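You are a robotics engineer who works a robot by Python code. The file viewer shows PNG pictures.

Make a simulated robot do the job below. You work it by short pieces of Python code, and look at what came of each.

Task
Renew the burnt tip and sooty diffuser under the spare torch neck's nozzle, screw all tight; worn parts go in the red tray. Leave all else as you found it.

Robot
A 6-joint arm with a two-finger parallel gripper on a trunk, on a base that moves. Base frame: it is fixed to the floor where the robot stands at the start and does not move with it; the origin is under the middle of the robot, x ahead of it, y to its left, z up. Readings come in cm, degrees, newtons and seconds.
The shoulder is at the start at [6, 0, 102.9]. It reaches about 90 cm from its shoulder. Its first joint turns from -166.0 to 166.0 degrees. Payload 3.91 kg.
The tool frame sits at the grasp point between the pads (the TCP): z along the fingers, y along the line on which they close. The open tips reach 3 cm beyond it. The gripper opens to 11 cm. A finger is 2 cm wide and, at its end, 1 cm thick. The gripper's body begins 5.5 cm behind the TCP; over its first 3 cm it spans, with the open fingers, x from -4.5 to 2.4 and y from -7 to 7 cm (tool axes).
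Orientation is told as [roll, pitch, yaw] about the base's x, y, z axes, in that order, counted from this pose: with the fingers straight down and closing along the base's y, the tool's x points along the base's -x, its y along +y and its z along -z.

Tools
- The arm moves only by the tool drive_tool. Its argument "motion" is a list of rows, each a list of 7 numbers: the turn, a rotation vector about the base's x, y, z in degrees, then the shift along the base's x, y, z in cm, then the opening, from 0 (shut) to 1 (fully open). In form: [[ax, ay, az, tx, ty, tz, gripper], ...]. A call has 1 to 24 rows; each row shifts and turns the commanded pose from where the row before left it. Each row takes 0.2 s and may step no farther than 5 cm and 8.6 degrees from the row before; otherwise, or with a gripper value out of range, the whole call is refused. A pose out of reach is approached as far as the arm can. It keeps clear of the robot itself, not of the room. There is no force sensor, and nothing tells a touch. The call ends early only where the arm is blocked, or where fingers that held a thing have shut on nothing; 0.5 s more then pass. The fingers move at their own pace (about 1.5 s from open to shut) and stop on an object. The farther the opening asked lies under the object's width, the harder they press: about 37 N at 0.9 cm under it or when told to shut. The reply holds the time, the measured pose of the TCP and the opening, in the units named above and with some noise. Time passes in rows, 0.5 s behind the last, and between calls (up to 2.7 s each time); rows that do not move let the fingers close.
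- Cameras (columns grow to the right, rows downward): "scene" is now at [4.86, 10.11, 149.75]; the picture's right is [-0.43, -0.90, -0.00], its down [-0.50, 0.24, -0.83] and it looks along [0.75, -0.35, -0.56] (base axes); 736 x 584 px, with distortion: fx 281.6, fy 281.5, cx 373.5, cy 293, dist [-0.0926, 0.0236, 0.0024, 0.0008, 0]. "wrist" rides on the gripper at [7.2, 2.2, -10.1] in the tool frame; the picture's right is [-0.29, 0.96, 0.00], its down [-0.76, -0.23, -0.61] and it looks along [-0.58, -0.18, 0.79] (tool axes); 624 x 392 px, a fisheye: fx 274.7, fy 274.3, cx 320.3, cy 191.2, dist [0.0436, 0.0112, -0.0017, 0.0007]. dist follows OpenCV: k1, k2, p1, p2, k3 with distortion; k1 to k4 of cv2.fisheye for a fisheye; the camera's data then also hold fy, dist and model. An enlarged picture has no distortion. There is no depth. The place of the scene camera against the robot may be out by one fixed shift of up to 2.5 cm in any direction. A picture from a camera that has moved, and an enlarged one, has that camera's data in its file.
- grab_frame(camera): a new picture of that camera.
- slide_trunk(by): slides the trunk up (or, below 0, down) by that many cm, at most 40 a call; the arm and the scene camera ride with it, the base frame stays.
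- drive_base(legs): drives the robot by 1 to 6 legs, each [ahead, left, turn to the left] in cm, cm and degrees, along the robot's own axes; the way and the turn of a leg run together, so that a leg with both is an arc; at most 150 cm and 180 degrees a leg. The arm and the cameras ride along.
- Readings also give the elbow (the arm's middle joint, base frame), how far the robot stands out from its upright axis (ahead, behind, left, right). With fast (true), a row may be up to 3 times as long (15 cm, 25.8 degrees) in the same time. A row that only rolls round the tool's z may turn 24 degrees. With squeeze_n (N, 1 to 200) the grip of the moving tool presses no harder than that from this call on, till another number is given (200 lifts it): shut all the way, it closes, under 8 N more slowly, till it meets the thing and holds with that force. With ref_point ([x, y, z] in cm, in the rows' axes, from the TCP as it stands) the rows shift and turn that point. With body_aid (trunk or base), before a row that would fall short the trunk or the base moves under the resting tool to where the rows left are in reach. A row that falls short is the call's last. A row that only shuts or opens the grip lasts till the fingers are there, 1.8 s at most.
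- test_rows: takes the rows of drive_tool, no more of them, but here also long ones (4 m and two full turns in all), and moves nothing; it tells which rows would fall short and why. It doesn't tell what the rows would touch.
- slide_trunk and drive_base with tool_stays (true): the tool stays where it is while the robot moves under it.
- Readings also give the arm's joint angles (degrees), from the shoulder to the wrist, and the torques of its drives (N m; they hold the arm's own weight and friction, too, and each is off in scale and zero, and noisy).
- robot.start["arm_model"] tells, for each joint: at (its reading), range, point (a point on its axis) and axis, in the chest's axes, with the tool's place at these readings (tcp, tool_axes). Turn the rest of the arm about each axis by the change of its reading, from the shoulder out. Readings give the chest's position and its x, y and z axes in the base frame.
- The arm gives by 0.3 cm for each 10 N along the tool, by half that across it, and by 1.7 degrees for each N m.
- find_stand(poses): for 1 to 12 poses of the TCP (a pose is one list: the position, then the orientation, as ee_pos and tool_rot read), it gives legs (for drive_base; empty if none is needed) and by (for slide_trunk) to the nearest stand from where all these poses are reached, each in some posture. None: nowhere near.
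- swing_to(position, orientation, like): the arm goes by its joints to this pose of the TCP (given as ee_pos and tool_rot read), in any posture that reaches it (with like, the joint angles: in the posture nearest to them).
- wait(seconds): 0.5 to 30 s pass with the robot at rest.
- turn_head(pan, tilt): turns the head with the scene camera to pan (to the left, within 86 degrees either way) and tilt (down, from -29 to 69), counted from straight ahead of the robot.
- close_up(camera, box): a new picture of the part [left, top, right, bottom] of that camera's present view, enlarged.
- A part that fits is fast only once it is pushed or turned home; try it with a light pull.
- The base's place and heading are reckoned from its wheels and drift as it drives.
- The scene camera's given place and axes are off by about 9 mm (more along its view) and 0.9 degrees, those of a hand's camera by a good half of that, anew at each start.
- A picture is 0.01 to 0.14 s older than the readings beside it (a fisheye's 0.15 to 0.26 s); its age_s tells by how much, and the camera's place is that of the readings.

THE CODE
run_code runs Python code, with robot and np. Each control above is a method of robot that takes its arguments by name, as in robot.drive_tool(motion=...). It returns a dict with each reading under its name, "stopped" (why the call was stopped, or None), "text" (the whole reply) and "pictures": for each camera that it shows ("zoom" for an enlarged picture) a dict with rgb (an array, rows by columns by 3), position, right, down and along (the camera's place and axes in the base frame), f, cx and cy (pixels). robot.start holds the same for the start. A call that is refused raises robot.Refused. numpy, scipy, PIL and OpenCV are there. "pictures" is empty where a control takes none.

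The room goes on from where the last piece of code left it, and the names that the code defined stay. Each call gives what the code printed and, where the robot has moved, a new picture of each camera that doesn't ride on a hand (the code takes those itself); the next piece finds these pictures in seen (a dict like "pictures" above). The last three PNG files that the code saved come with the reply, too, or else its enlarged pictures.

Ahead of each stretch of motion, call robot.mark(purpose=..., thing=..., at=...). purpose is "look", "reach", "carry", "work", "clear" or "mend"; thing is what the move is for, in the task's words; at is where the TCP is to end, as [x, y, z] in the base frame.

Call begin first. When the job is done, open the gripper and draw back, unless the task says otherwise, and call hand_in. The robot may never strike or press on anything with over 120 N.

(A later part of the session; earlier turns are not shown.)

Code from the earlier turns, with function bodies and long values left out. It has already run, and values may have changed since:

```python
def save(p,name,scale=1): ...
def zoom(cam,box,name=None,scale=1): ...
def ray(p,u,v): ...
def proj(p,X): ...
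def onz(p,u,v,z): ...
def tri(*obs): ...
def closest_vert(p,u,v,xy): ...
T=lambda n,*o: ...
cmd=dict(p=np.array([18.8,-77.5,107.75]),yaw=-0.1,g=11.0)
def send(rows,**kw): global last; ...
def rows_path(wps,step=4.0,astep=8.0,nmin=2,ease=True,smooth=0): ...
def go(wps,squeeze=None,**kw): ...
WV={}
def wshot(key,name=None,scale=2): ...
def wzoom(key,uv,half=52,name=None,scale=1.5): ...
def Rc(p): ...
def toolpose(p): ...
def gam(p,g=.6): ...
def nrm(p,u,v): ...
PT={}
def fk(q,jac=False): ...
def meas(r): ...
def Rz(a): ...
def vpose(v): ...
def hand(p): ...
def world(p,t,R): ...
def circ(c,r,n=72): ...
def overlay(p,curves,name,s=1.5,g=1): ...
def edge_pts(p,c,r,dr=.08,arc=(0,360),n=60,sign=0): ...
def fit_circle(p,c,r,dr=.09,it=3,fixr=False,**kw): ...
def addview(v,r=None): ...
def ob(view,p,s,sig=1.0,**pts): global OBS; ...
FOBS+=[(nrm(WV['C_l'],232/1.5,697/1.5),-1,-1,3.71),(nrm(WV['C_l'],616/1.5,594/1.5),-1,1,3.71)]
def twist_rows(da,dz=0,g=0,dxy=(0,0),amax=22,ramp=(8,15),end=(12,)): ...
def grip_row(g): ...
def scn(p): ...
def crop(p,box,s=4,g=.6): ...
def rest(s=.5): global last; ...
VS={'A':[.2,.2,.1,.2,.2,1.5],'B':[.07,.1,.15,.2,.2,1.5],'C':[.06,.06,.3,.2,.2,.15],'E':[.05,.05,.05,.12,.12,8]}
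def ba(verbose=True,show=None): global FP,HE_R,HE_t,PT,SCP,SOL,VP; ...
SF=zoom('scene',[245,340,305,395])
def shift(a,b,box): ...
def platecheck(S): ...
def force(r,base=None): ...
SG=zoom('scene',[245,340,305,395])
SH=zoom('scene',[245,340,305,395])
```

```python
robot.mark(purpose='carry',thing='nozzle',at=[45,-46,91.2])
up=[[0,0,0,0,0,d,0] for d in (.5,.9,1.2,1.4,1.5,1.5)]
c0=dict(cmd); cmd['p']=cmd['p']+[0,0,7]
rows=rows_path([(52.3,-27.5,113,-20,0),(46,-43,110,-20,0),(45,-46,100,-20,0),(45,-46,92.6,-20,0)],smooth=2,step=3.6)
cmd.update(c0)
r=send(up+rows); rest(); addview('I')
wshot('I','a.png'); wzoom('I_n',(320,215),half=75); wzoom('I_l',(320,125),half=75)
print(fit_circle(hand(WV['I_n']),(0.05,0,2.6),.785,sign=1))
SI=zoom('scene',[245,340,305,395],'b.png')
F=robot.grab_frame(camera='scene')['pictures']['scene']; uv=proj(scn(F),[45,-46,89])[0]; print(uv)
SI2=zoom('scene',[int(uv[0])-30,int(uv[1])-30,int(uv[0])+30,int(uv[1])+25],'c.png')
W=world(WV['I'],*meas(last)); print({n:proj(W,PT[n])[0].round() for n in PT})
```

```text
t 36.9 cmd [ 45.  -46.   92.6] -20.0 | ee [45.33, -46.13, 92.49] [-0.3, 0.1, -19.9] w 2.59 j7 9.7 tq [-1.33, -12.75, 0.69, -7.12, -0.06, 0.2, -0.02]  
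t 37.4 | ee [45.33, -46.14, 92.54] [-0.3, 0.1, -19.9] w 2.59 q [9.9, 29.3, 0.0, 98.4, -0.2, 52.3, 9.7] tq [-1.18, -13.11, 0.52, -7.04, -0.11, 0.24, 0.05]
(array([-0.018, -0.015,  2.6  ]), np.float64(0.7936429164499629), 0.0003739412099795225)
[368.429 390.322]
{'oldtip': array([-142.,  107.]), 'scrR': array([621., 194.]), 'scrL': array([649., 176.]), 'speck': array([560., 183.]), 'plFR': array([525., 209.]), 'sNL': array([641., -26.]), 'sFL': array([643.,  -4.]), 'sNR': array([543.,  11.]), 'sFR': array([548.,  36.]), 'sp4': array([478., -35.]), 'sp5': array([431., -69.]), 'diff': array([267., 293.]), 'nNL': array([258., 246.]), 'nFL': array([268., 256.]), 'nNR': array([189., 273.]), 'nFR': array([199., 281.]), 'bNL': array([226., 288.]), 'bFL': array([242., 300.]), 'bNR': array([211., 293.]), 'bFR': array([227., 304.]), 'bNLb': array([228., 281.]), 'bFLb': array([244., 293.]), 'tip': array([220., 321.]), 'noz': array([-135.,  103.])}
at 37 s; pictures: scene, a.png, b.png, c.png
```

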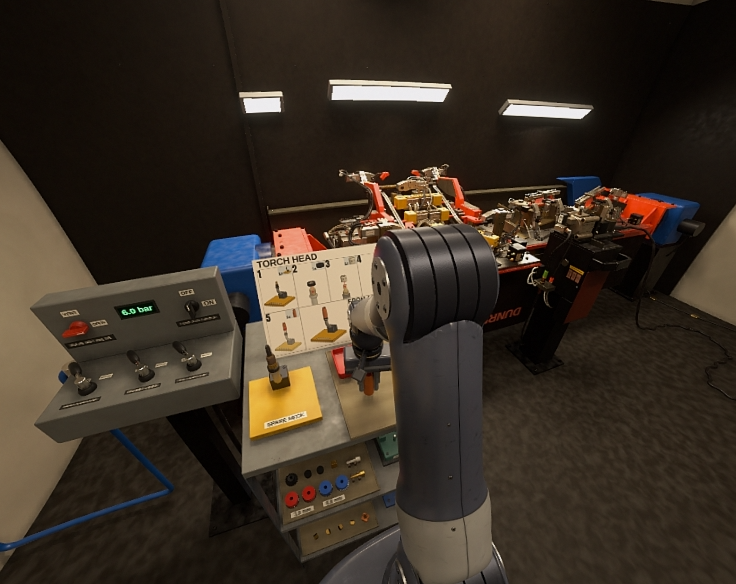

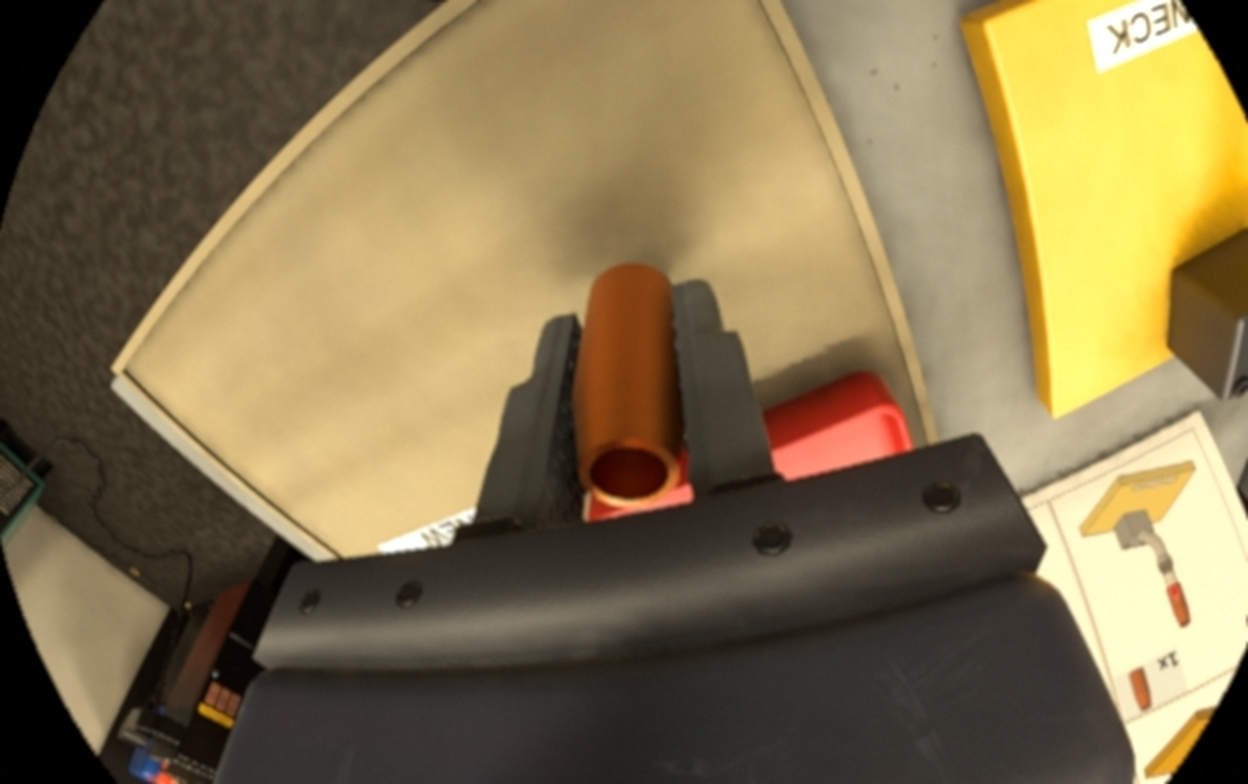

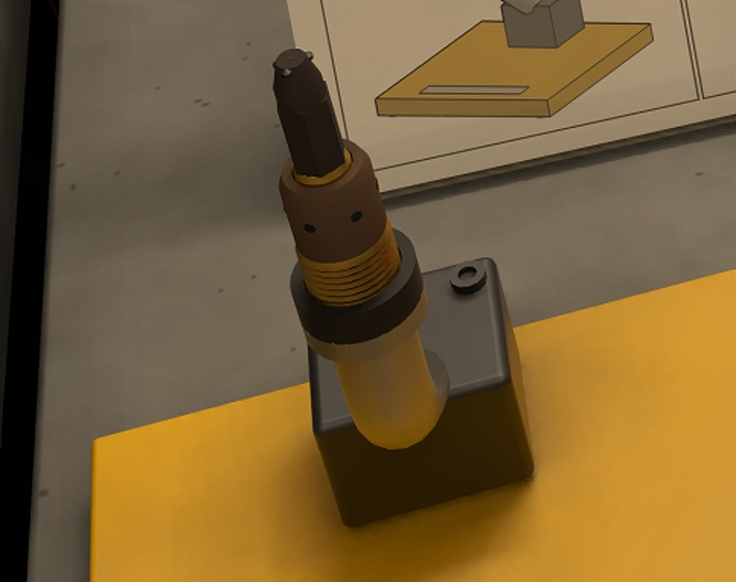

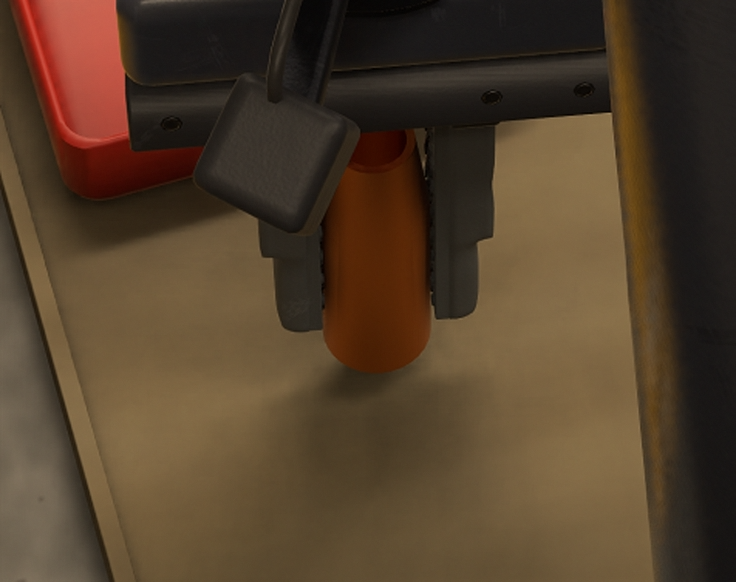

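```python
wzoom('I_a',(195,255),half=45,name='a.png'); wzoom('I_b',(545,40),half=36,name='b.png'); wzoom('I_c',(560,195),half=40,name='c.png')
h=hand(WV['I_l']); 
for z in (-4.3,-4.5,-4.7): print(fit_circle(h,(0,0,z),1.3,arc=(105,220),fixr=True))
```

```text
(array([-0.113,  0.015, -4.3  ]), 1.3, 0.005161213175209678)
(array([-0.025, -0.014, -4.5  ]), 1.3, 0.008424380549858168)
(array([ 0.063, -0.041, -4.7  ]), 1.3, 0.00876488853795232)
at 37 s; pictures: a.png, b.png, c.png
```

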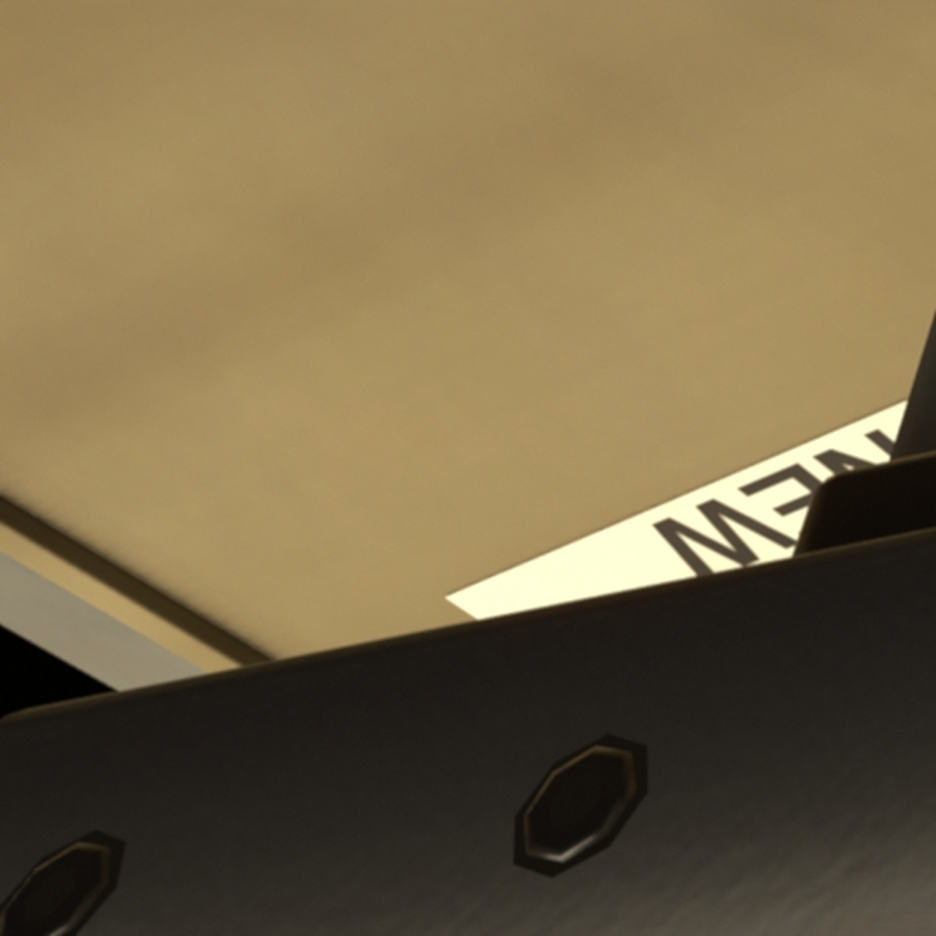

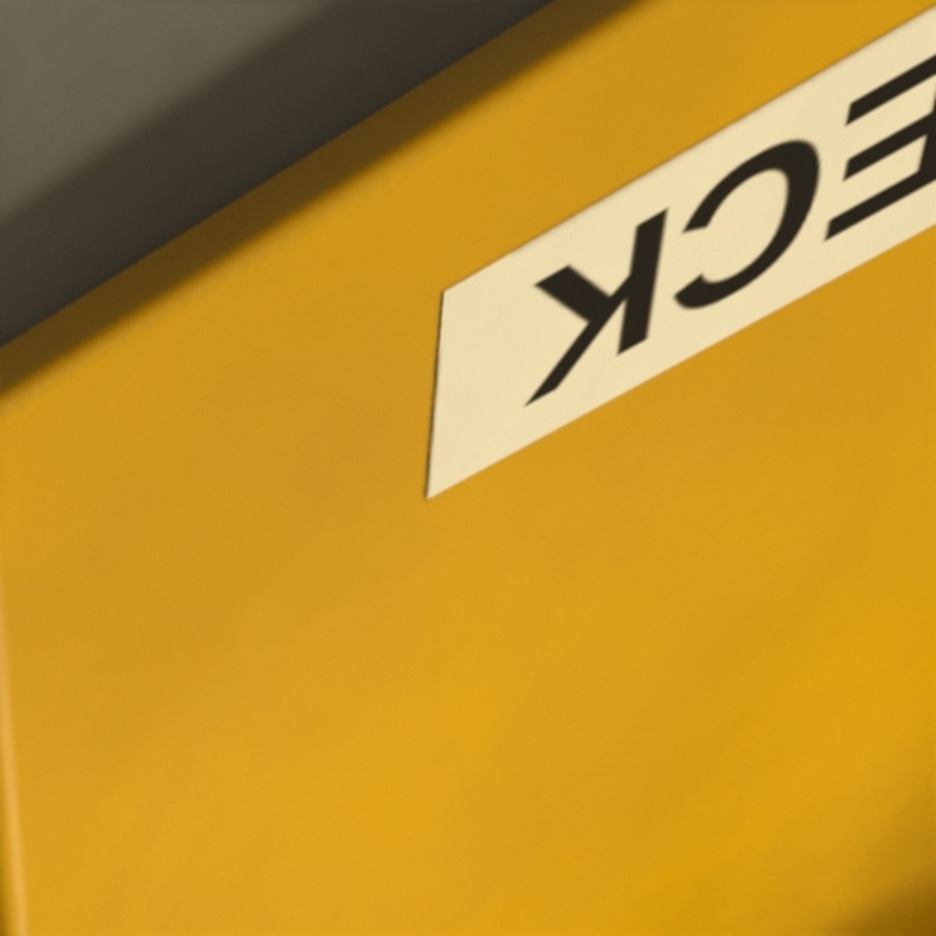

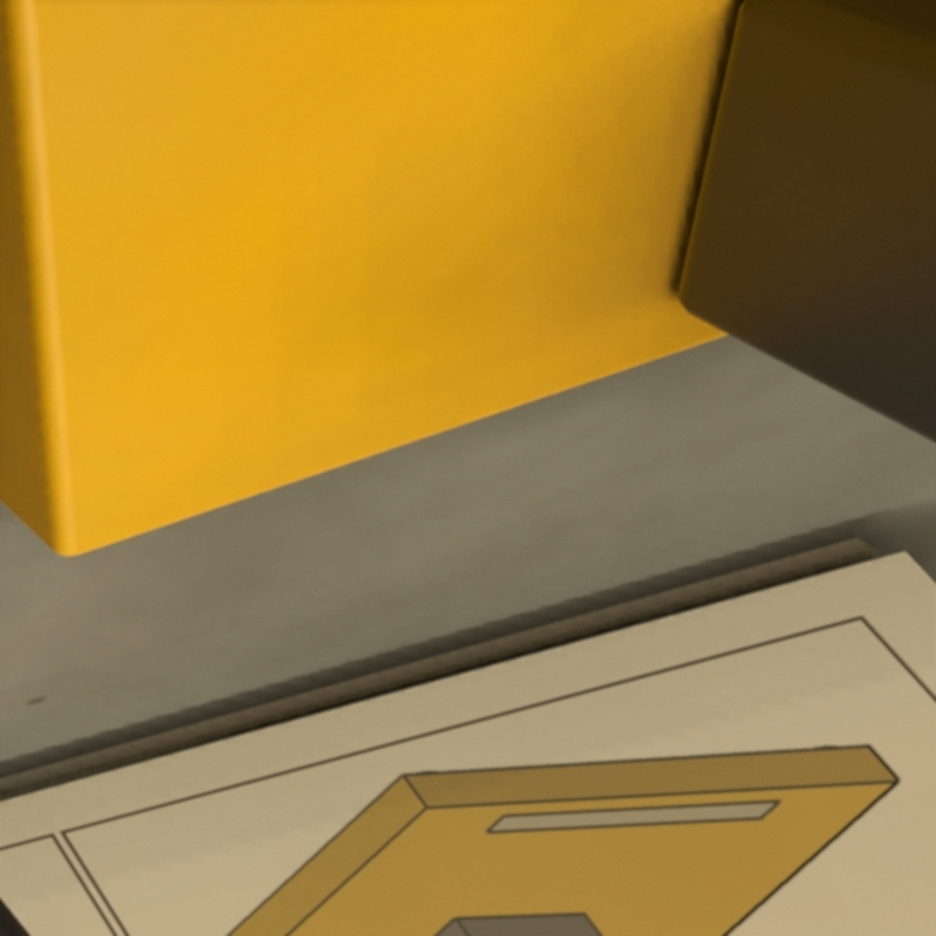

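```python
ob('I',WV['I_a'],1.5,nNR=(444,598)); ob('I',WV['I_b'],1.5,sNR=(444,292),sFR=(427.5,499)); ob('I',WV['I_c'],1.5,sig=3,plFR=(63,556))
VS['I']=[.1,.1,.1,.15,.15,.15]
ba()
s=scn(SI); N=PT['noz'][:2]
for n,uv in [('tiptop',(291,61)),('stem top',(322,161)),('diff top',(325,168))]: print(n,closest_vert(s,*uv,N))
cs=[circ([*N,106.3],.3,30),circ([*N,105.2],.58,30),circ([*N,103.1],.65,30),circ([*N,102.9],.9,30),circ([*N,100.75],1,30),circ([*N,99.6],1.3,30)]
im=overlay(s,cs,None,s=3,g=.6); save(im[90:1100,700:1400],'a.png')
```

```text
cost 29.5 HE [-0.505  0.361  0.017 -0.054 -0.095 -0.097  0.059  0.012  0.     0.012] sd [0.047 0.037 0.123 0.062 0.084 0.215 0.031 0.026 0.098 0.004]
  A [-0.126 -0.018 -0.05   0.047 -0.086  0.097]
  B [-0.011 -0.142 -0.163 -0.421  0.172  0.575]
  C [ 0.066 -0.193 -0.041  0.052  0.014  0.119]
  E [ 0.013  0.011 -0.009  0.033 -0.038 -4.408]
  E2 [-0.011  0.026 -0.02  -0.033  0.049 -0.041]
  F [-0.016  0.035  0.063  0.034 -0.024 -0.035]
  I [ 0.011 -0.001 -0.034  0.02   0.014  0.036]
  S0 [-1.634  1.03  -0.523  0.097 -0.081  0.408]
  S1 [-1.445  0.97  -0.524  0.124 -0.091  0.134]
bad []
oldtip [ 53.011 -25.576 106.307] [0.03  0.03  0.126]
scrR [ 59.399 -27.867  91.959] [0.037 0.04  0.139]
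scrL [ 59.719 -24.486  91.882] [0.039 0.041 0.132]
speck [ 62.18  -29.85   85.878] [0.051 0.054 0.175]
plFR [ 60.593 -34.742  87.522] [0.063 0.06  0.153]
sNL [ 46.242 -19.915  87.73 ] [0.048 0.048 0.136]
sFL [ 47.833 -20.067  87.728] [0.044 0.044 0.136]
sNR [ 45.299 -29.841  87.729] [0.042 0.045 0.135]
sFR [ 46.891 -29.992  87.73 ] [0.038 0.041 0.136]
sp4 [ 41.527 -31.715  85.878] [0.075 0.065 0.175]
sp5 [ 38.555 -33.3    85.879] [0.088 0.077 0.175]
diff [ 54.305 -59.017  88.746] [0.124 0.143 0.156]
nNL [ 50.252 -56.541  86.794] [0.114 0.129 0.156]
nFL [ 51.83  -56.729  86.795] [0.115 0.129 0.156]
nNR [ 49.134 -66.461  86.795] [0.149 0.169 0.156]
nFR [ 50.724 -66.633  86.795] [0.151 0.169 0.156]
bNL [ 52.482 -63.502  87.737] [0.141 0.16  0.16 ]
bFL [ 55.029 -63.814  87.736] [0.143 0.161 0.16 ]
bNR [ 52.208 -66.05   87.736] [0.15  0.171 0.16 ]
bFR [ 54.762 -66.348  87.736] [0.154 0.176 0.16 ]
bNLb [ 52.502 -63.584  86.785] [0.141 0.167 0.167]
bFLb [ 55.04  -63.776  86.863] [0.143 0.212 0.196]
tip [ 53.625 -64.95   90.745] [0.149 0.173 0.162]
noz [ 53.004 -25.574 106.642] [0.026 0.028 0.119]
tiptop (array([ 53.003, -25.562, 106.214]), np.float64(65.59838466543644))
stem top (array([ 53.004, -25.584, 103.206]), np.float64(67.60785657235581))
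diff top (array([ 53.005, -25.602, 102.982]), np.float64(67.76100501225756))
at 37 s; pictures: a.png
```

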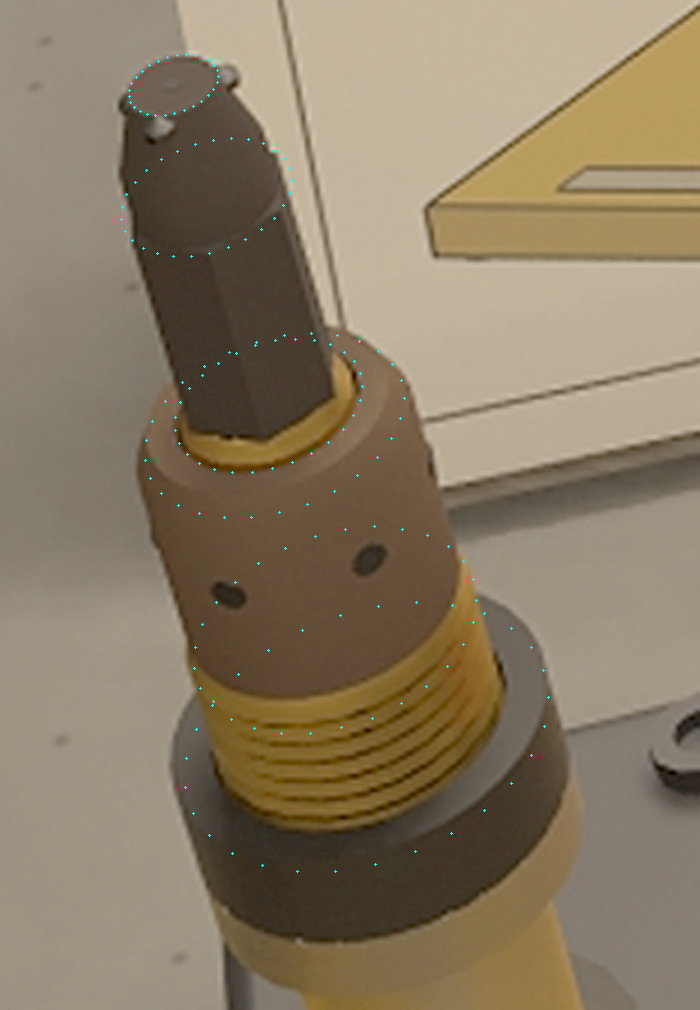

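```python
for uv in [(265,441),(333,399),(188,433)]:
    X=onz(s,(uv[0]+700+.5)/3-.5,(uv[1]+90+.5)/3-.5,103.28)[:2]-N; print(X,np.linalg.norm(X),np.degrees(np.arctan2(X[1],X[0])))
r=send([[0,0,0,0,0,-.6,0],[0,0,0,0,0,-.45,0],[0,0,0,0,0,-.25,0],[0,0,0,0,0,-.15,0]])
SJ=zoom('scene',[338,360,398,415],'c.png'); wzoom('J_l',(320,125),half=75,name='b.png')
```

```text
[-0.544  0.068] 0.5481369420764354 172.89702205841306
[-0.336 -0.437] 0.5508112990725172 -127.53899696405415
[-0.224  0.556] 0.599938814082049 111.95433966473783
t 38.6 cmd [ 45.   -46.    91.15] -20.0 | ee [45.02, -46.05, 91.08] [-0.3, 0.0, -19.9] w 2.59 j7 9.7 tq [-1.12, -12.51, 0.65, -5.7, -0.02, 0.28, -0.02]
at 39 s; pictures: scene, c.png, b.png
```

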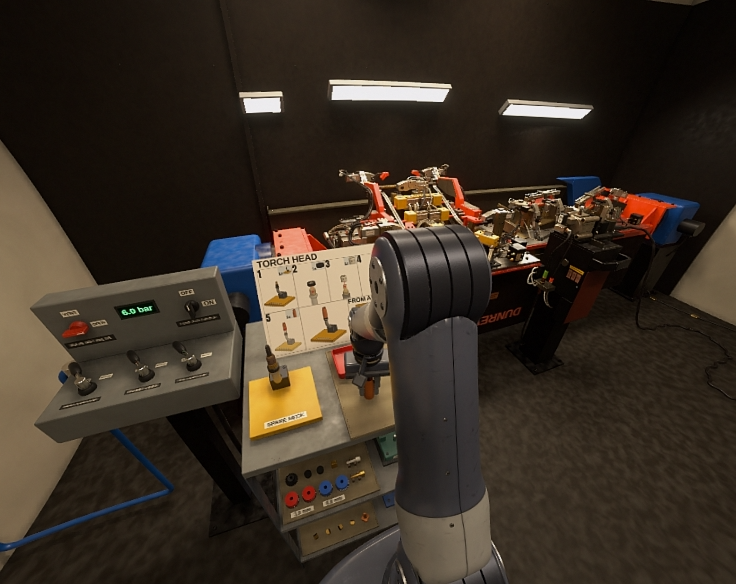

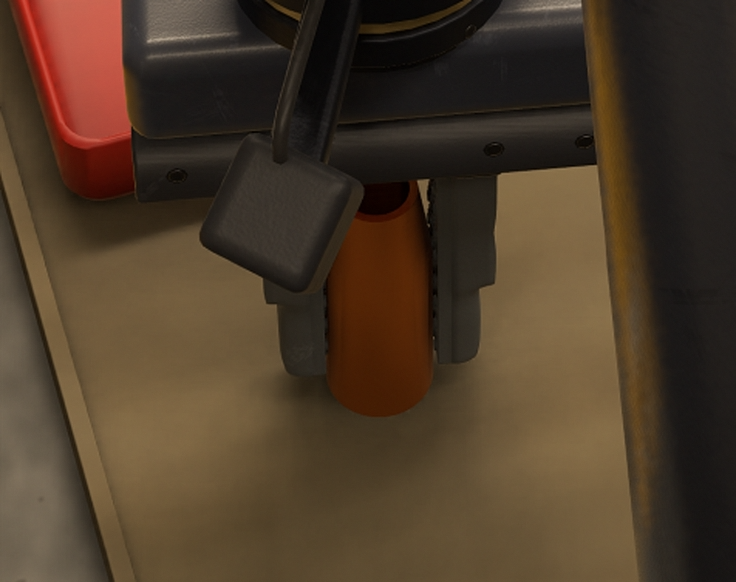

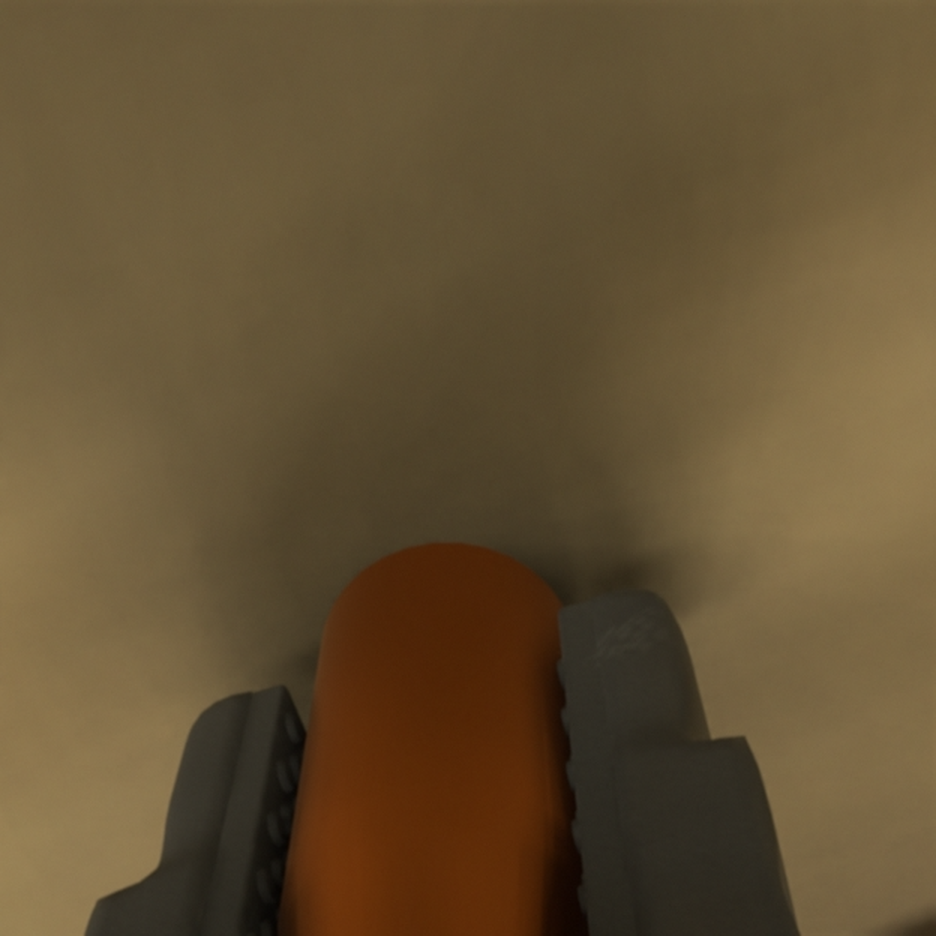

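```python
r=send([[0,0,0,0,0,-.2,0]])
```

```text
t 38.9 cmd [ 45.   -46.    90.95] -20.0 | ee [45.01, -46.05, 91.08] [-0.2, -0.2, -19.8] w 2.59 j7 9.6 tq [-1.24, -9.58, 0.6, -4.54, -0.36, 0.52, 0.05]
at 39 s; pictures: scene
```

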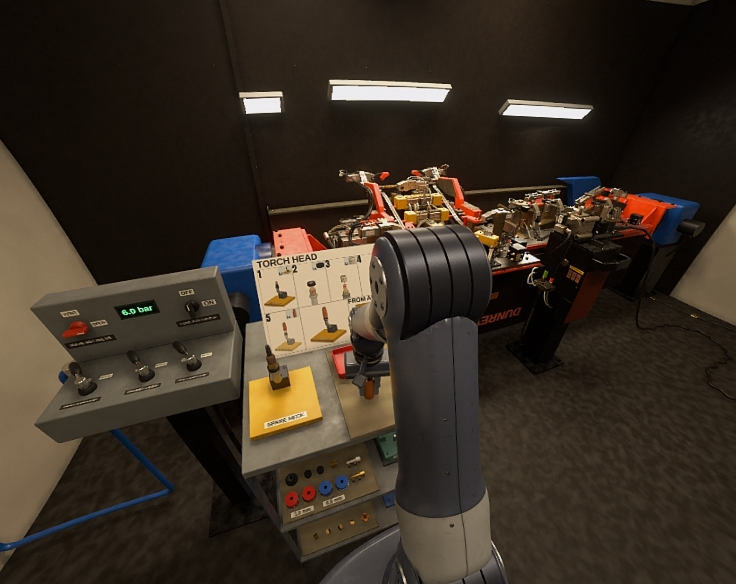

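```python
NOZ_MAT=np.array([45.01,-46.05,91.08])
robot.mark(purpose='clear',thing='nozzle',at=[45,-46,99])
r=send(grip_row(4.2))
robot.mark(purpose='reach',thing='burnt tip',at=[53.0,-25.57,106.6])
r=go([(45,-46,100,-24,4.2),(46.5,-41,111.5,-70,3.6),(52.6,-27,113,-122,3),(53.0,-25.57,111.5,-127.5,3),(53.0,-25.57,108.6,-127.5,3)],smooth=2,step=3.6)
rest(); addview('K')
wshot('K'); wzoom('K_n',(320,155),half=52,name='a.png'); wzoom('K_l',(320,125),half=75,name='b.png')
SK=zoom('scene',[245,340,305,395],'c.png')
```

```text
t 39.5 cmd [ 45.   -46.    90.95] -20.0 | ee [45.01, -46.15, 90.88] [-0.2, -0.1, -19.8] w 4.21 j7 9.6 tq [-1.74, -12.17, 0.43, -6.43, -0.17, 0.2, 0.1]  
t 43.3 cmd [ 53.   -25.57 108.6 ] -127.5 | ee [53.23, -25.72, 108.33] [-0.2, -0.2, -127.5] w 3.03 j7 142.9 tq [-1.16, -15.07, 0.5, -8.32, -0.05, 0.04, 0.02]  
t 43.8 | ee [53.24, -25.73, 108.38] [-0.2, -0.1, -127.4] w 3.03 q [-15.7, 30.6, 0.0, 65.9, 0.1, 83.6, 142.8] tq [-1.35, -14.79, 0.68, -8.47, -0.13, 0.12, 0.0]
at 44 s; pictures: scene, a.png, b.png, c.png
```

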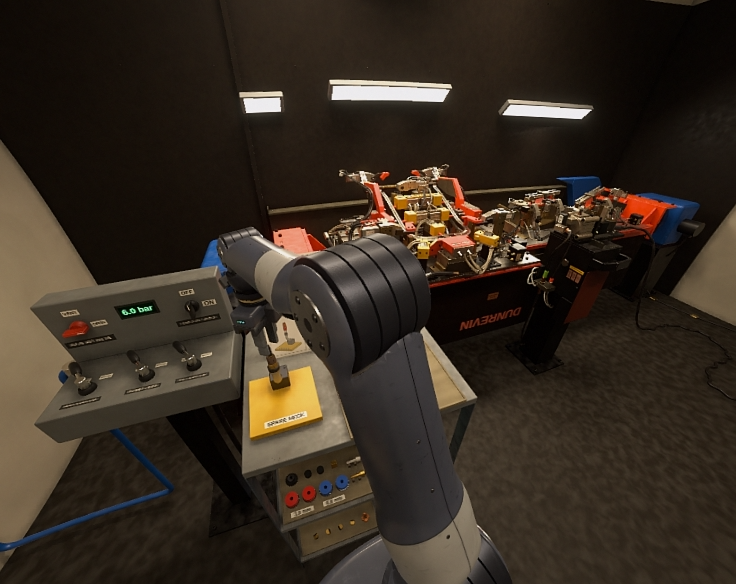

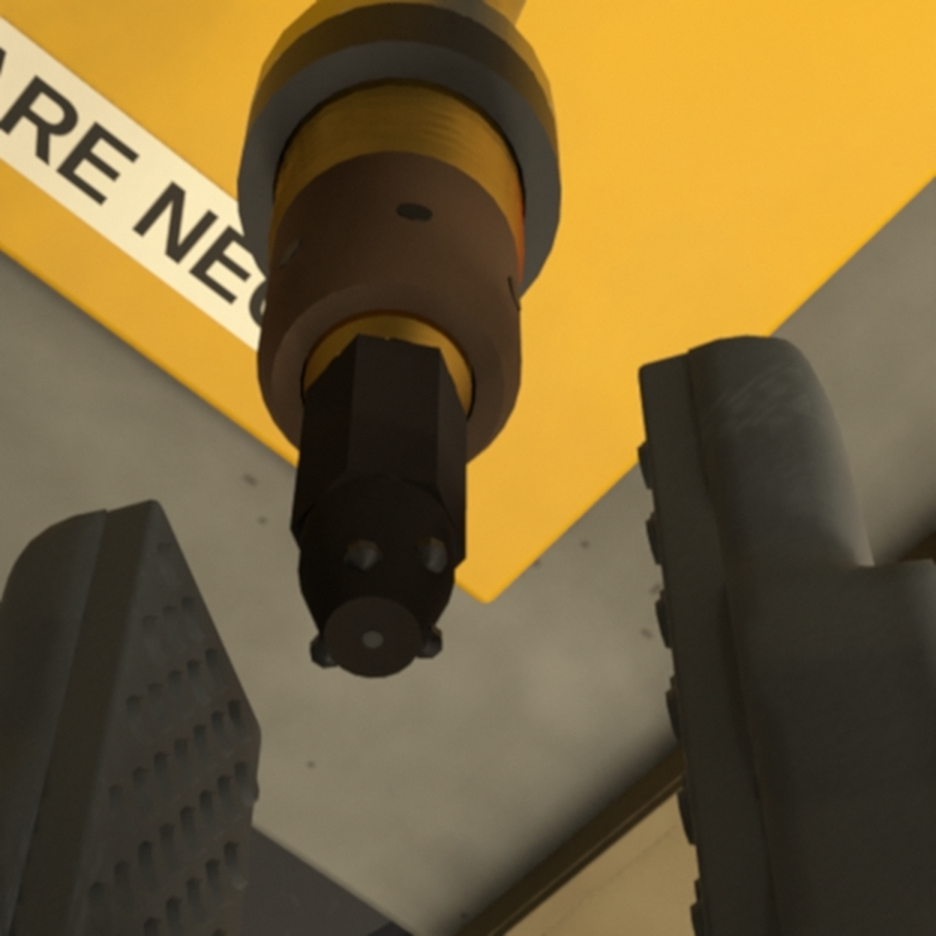

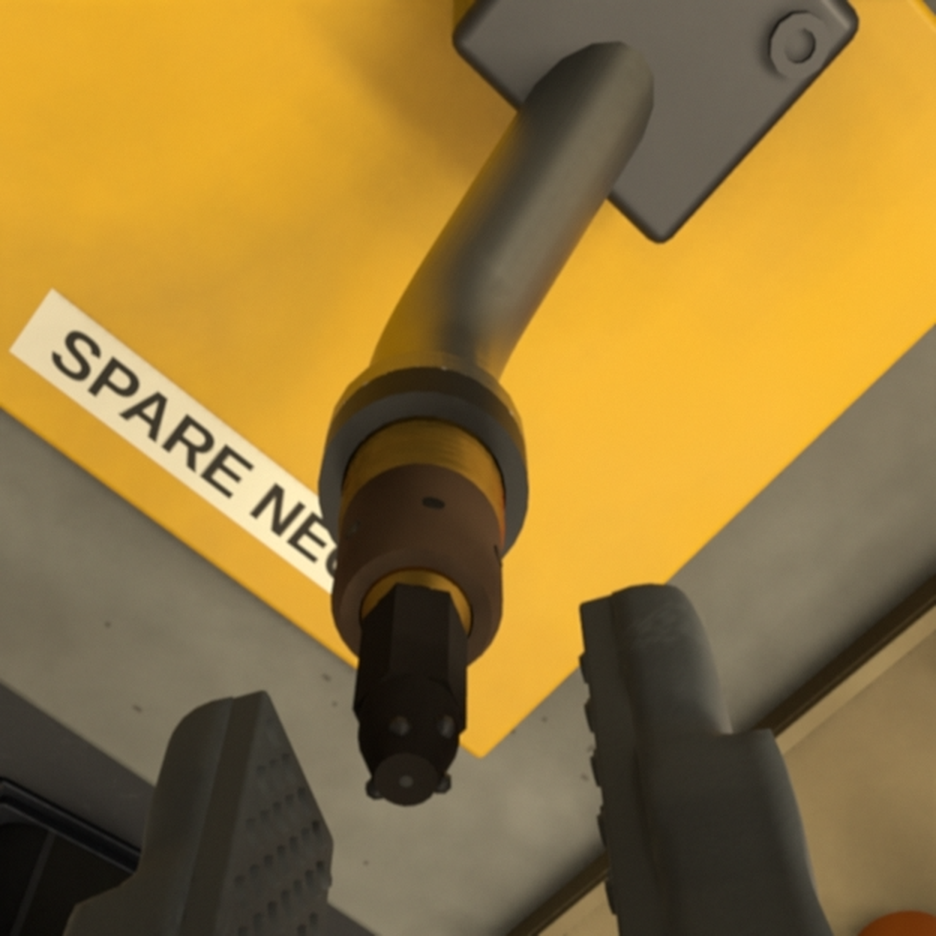

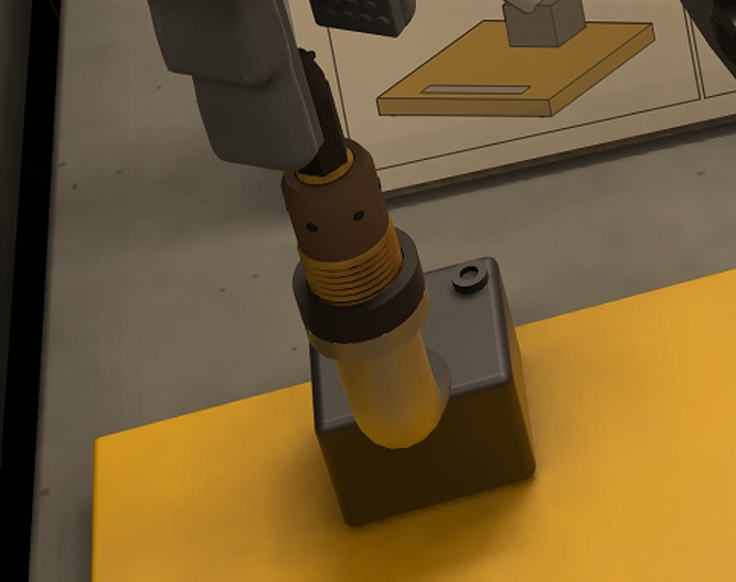

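```python
ob('K',WV['K_n'],1.5,oldtip=(372,639))
ob('K',WV['K_l'],1.5,sFL=(52,289),sNL=(9,350),scrR=(800,45))
FOBS+=[(nrm(WV['K_n'],156/1.5,498/1.5),-1,-1,3.03),(nrm(WV['K_n'],262/1.5,730/1.5),1,-1,3.03),(nrm(WV['K_n'],638/1.5,367/1.5),-1,1,3.03)]
ba(show=['oldtip','noz'])
t,R=vpose('K'); e=R.T@(PT['oldtip']-t); print(t,'in hand',e,'world',PT['oldtip']-t)
h=hand(WV['K_n'])
V=[onz(h,u/1.5,v/1.5,e[2]-3.0) for u,v in [(359,336),(441,349),(306,394),(466,418)]]
for X in V: d=X[:2]-e[:2]; print(X,np.linalg.norm(d),np.degrees(np.arctan2(d[1],d[0])))
d=V[1]-V[0]; print('edge dir',np.degrees(np.arctan2(d[1],d[0])))
def hexa(c,r,a0,n=8):
    P=[np.array(c)+r*np.array([np.cos(a),np.sin(a),0]) for a in np.radians(a0+60*np.arange(7))]
    return np.vstack([np.linspace(P[i],P[i+1],n) for i in range(6)])
W=world(WV['K_n'],t,R); N=PT['oldtip'][:2]; zt=PT['oldtip'][2]
overlay(W,[circ([*N,zt],.3,30),hexa([*N,zt-1.05],.577,52.5),hexa([*N,zt-3],.577,52.5),circ([*N,zt-3.2],.65),circ([*N,zt-3.2],.85),circ([*N,zt-5.2],1),circ([*N,99.62],1.3)],'a.png',g=.55)
```

```text
cost 36.5 HE [-0.517  0.363  0.025 -0.045 -0.125 -0.069  0.057  0.013 -0.001  0.014] sd [0.046 0.036 0.12  0.059 0.082 0.212 0.026 0.023 0.098 0.003]
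  A [-0.133  0.016 -0.024  0.069 -0.09   0.095]
  B [-0.003 -0.103 -0.141 -0.401  0.152  0.574]
  C [ 0.077 -0.153 -0.028  0.067  0.005  0.113]
  E [ 0.007  0.04   0.     0.039 -0.025 -4.408]
  E2 [-0.017  0.058 -0.014 -0.036  0.059 -0.041]
  F [-0.004  0.07   0.075  0.048 -0.042 -0.036]
  I [ 0.011  0.002 -0.034  0.024  0.016  0.031]
  K [-0.008 -0.131 -0.023 -0.06   0.009  0.008]
  S0 [-1.728  1.09  -0.501  0.089 -0.117  0.427]
  S1 [-1.531  0.994 -0.5    0.115 -0.132  0.149]
bad []
oldtip [ 53.008 -25.541 106.305] [0.029 0.033 0.12 ]
noz [ 53.004 -25.542 106.649] [0.024 0.032 0.115]
[ 53.232 -25.861 108.357] in hand [-0.124 -0.366 -2.053] world [-0.224  0.32  -2.052]
[-0.701 -0.373 -5.053] 0.5773038893048837 -179.2708956292412
[-0.437  0.147 -5.053] 0.6010574161445457 121.42193939813511
[-0.381 -0.88  -5.053] 0.5744449169129128 -116.61694005080088
[ 0.136  0.156 -5.053] 0.5827794636542117 63.520979091723454
edge dir 63.10337706015776
at 44 s; pictures: a.png
```

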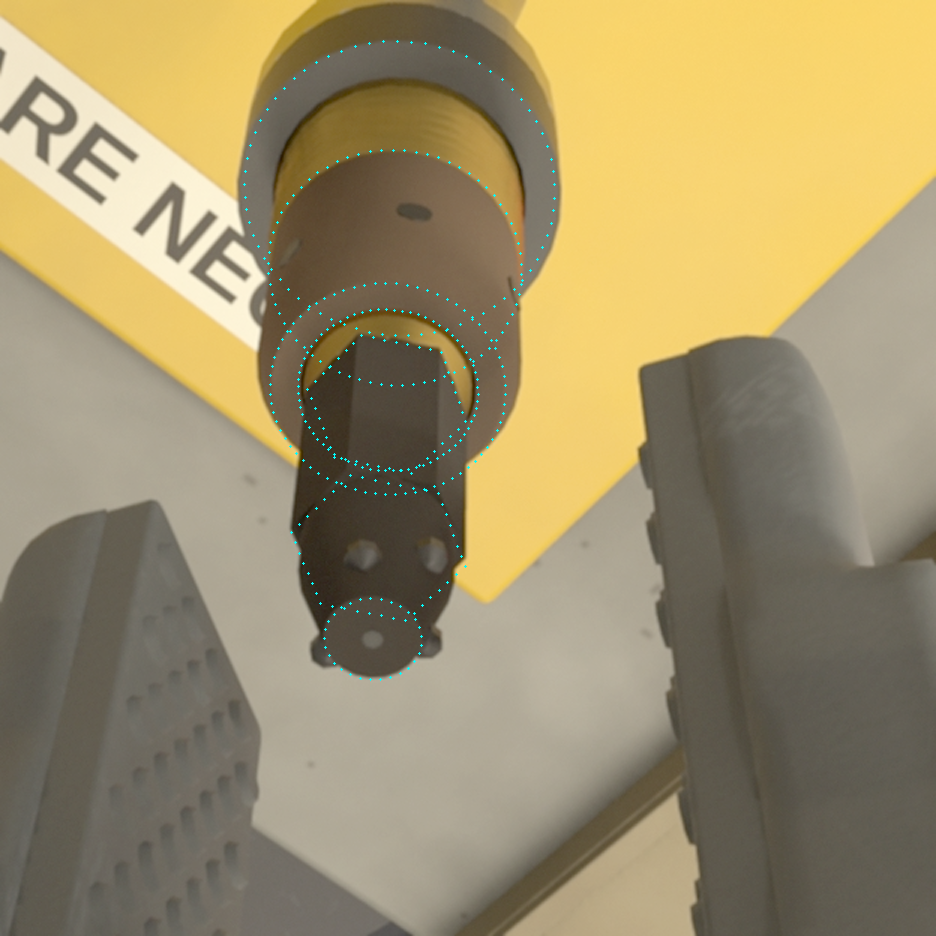

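```python
r=go([(52.97,-25.5,106.75,-125.5,2.0)],step=1.0,nmin=3)
rest(); addview('L')
wzoom('L_n',(320,170),half=52,name='a.png'); wzoom('L_l',(320,125),half=75,name='b.png')
h=hand(WV['L_n']); z=PT['oldtip'][2]-last['ee_pos'][2]
print(z,proj(h,[0,0,z])*1.5)
```

```text
t 45.0 cmd [ 52.97 -25.5  106.75] -125.5 | ee [53.14, -25.47, 106.52] [0.0, -0.2, -125.2] w 1.94 j7 141.1 tq [-1.16, -14.27, 0.59, -8.7, -0.14, 0.21, 0.01]  
t 45.5 | ee [53.14, -25.48, 106.51] [0.0, -0.3, -125.2] w 1.94 q [-16.3, 31.2, 0.0, 68.1, 0.0, 80.9, 141.1] tq [-1.24, -14.59, 0.78, -8.55, -0.1, 0.16, 0.05]
-0.20481744776766675 [[431.351 690.846]]
at 46 s; pictures: scene, a.png, b.png
```

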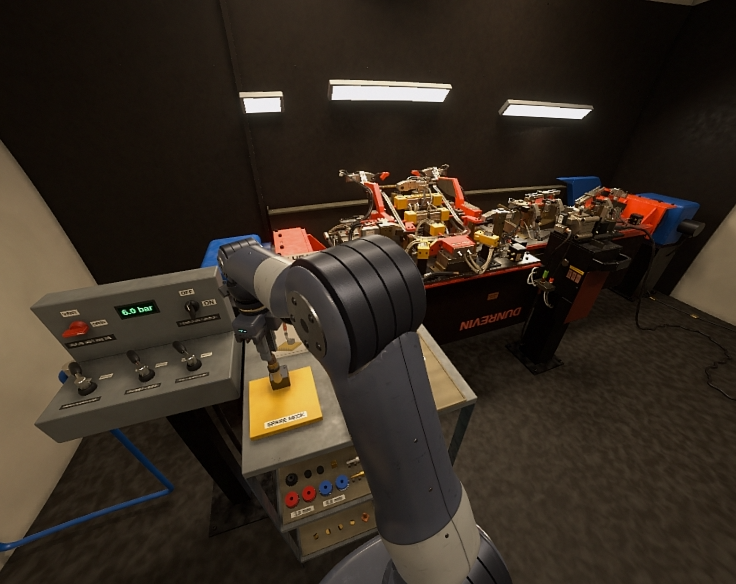

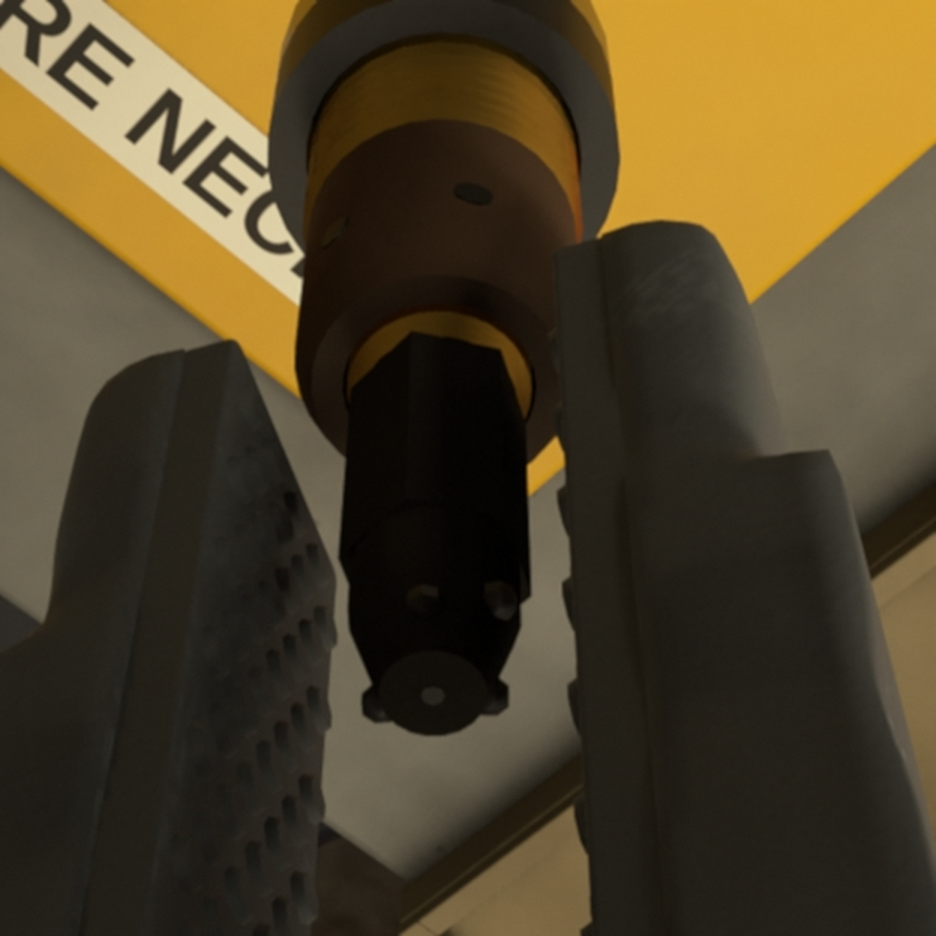

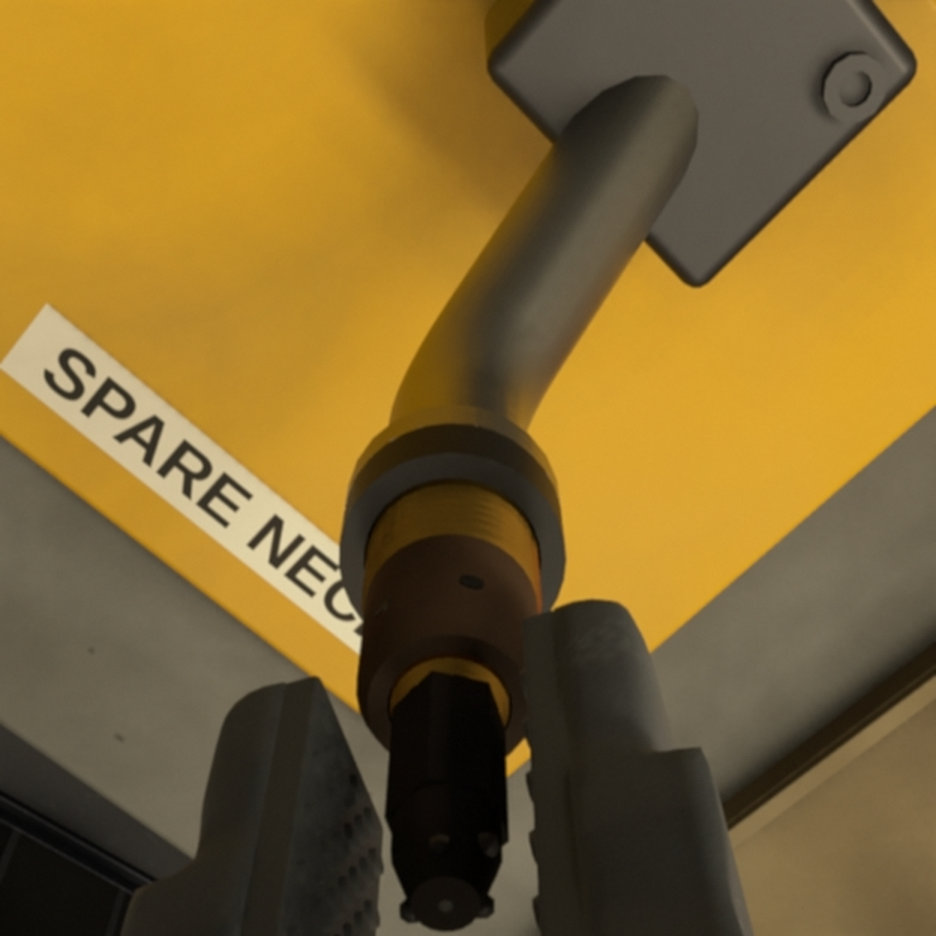

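```python
ob('L',WV['L_n'],1.5,oldtip=(432.5,695)); ob('L',WV['L_l'],1.5,sFL=(47,303),scrR=(855,88))
SL=zoom('scene',[245,340,305,395])
robot.mark(purpose='work',thing='burnt tip',at=[53.0,-25.55,106.7])
r=send(grip_row(0))
r=send(twist_rows(310,.4,dxy=(0,-.03),amax=23,ramp=(4,8,15)))
wzoom('M_n',(320,170),half=52); save(gam(WV['M_n']),'a.png',1.5)
SM=zoom('scene',[245,340,305,395]); platecheck(SM)
save(np.hstack([crop(SI,(240,30,400,230)),crop(SM,(240,30,400,230))]),'c.png')
```

```text
t 46.3 cmd [ 52.97 -25.5  106.75] -125.5 | ee [53.14, -25.47, 106.55] [-0.1, -0.3, -125.2] w 1.01 j7 141.1 tq [-1.04, -13.7, 0.57, -8.23, -0.25, 0.04, 0.06]  
t 49.9 cmd [ 52.97 -25.53 107.15] 184.5 | ee [53.02, -25.47, 106.57] [0.2, 0.0, -175.2] w 1.01 j7 -168.9 tq [-1.05, -18.82, 0.73, -10.09, -0.22, 0.84, -0.01]  
card [0.32 0.2 ] block [0.37 0.57] plate corner [-0.15  0.62]
at 50 s; pictures: scene, a.png, c.png
```

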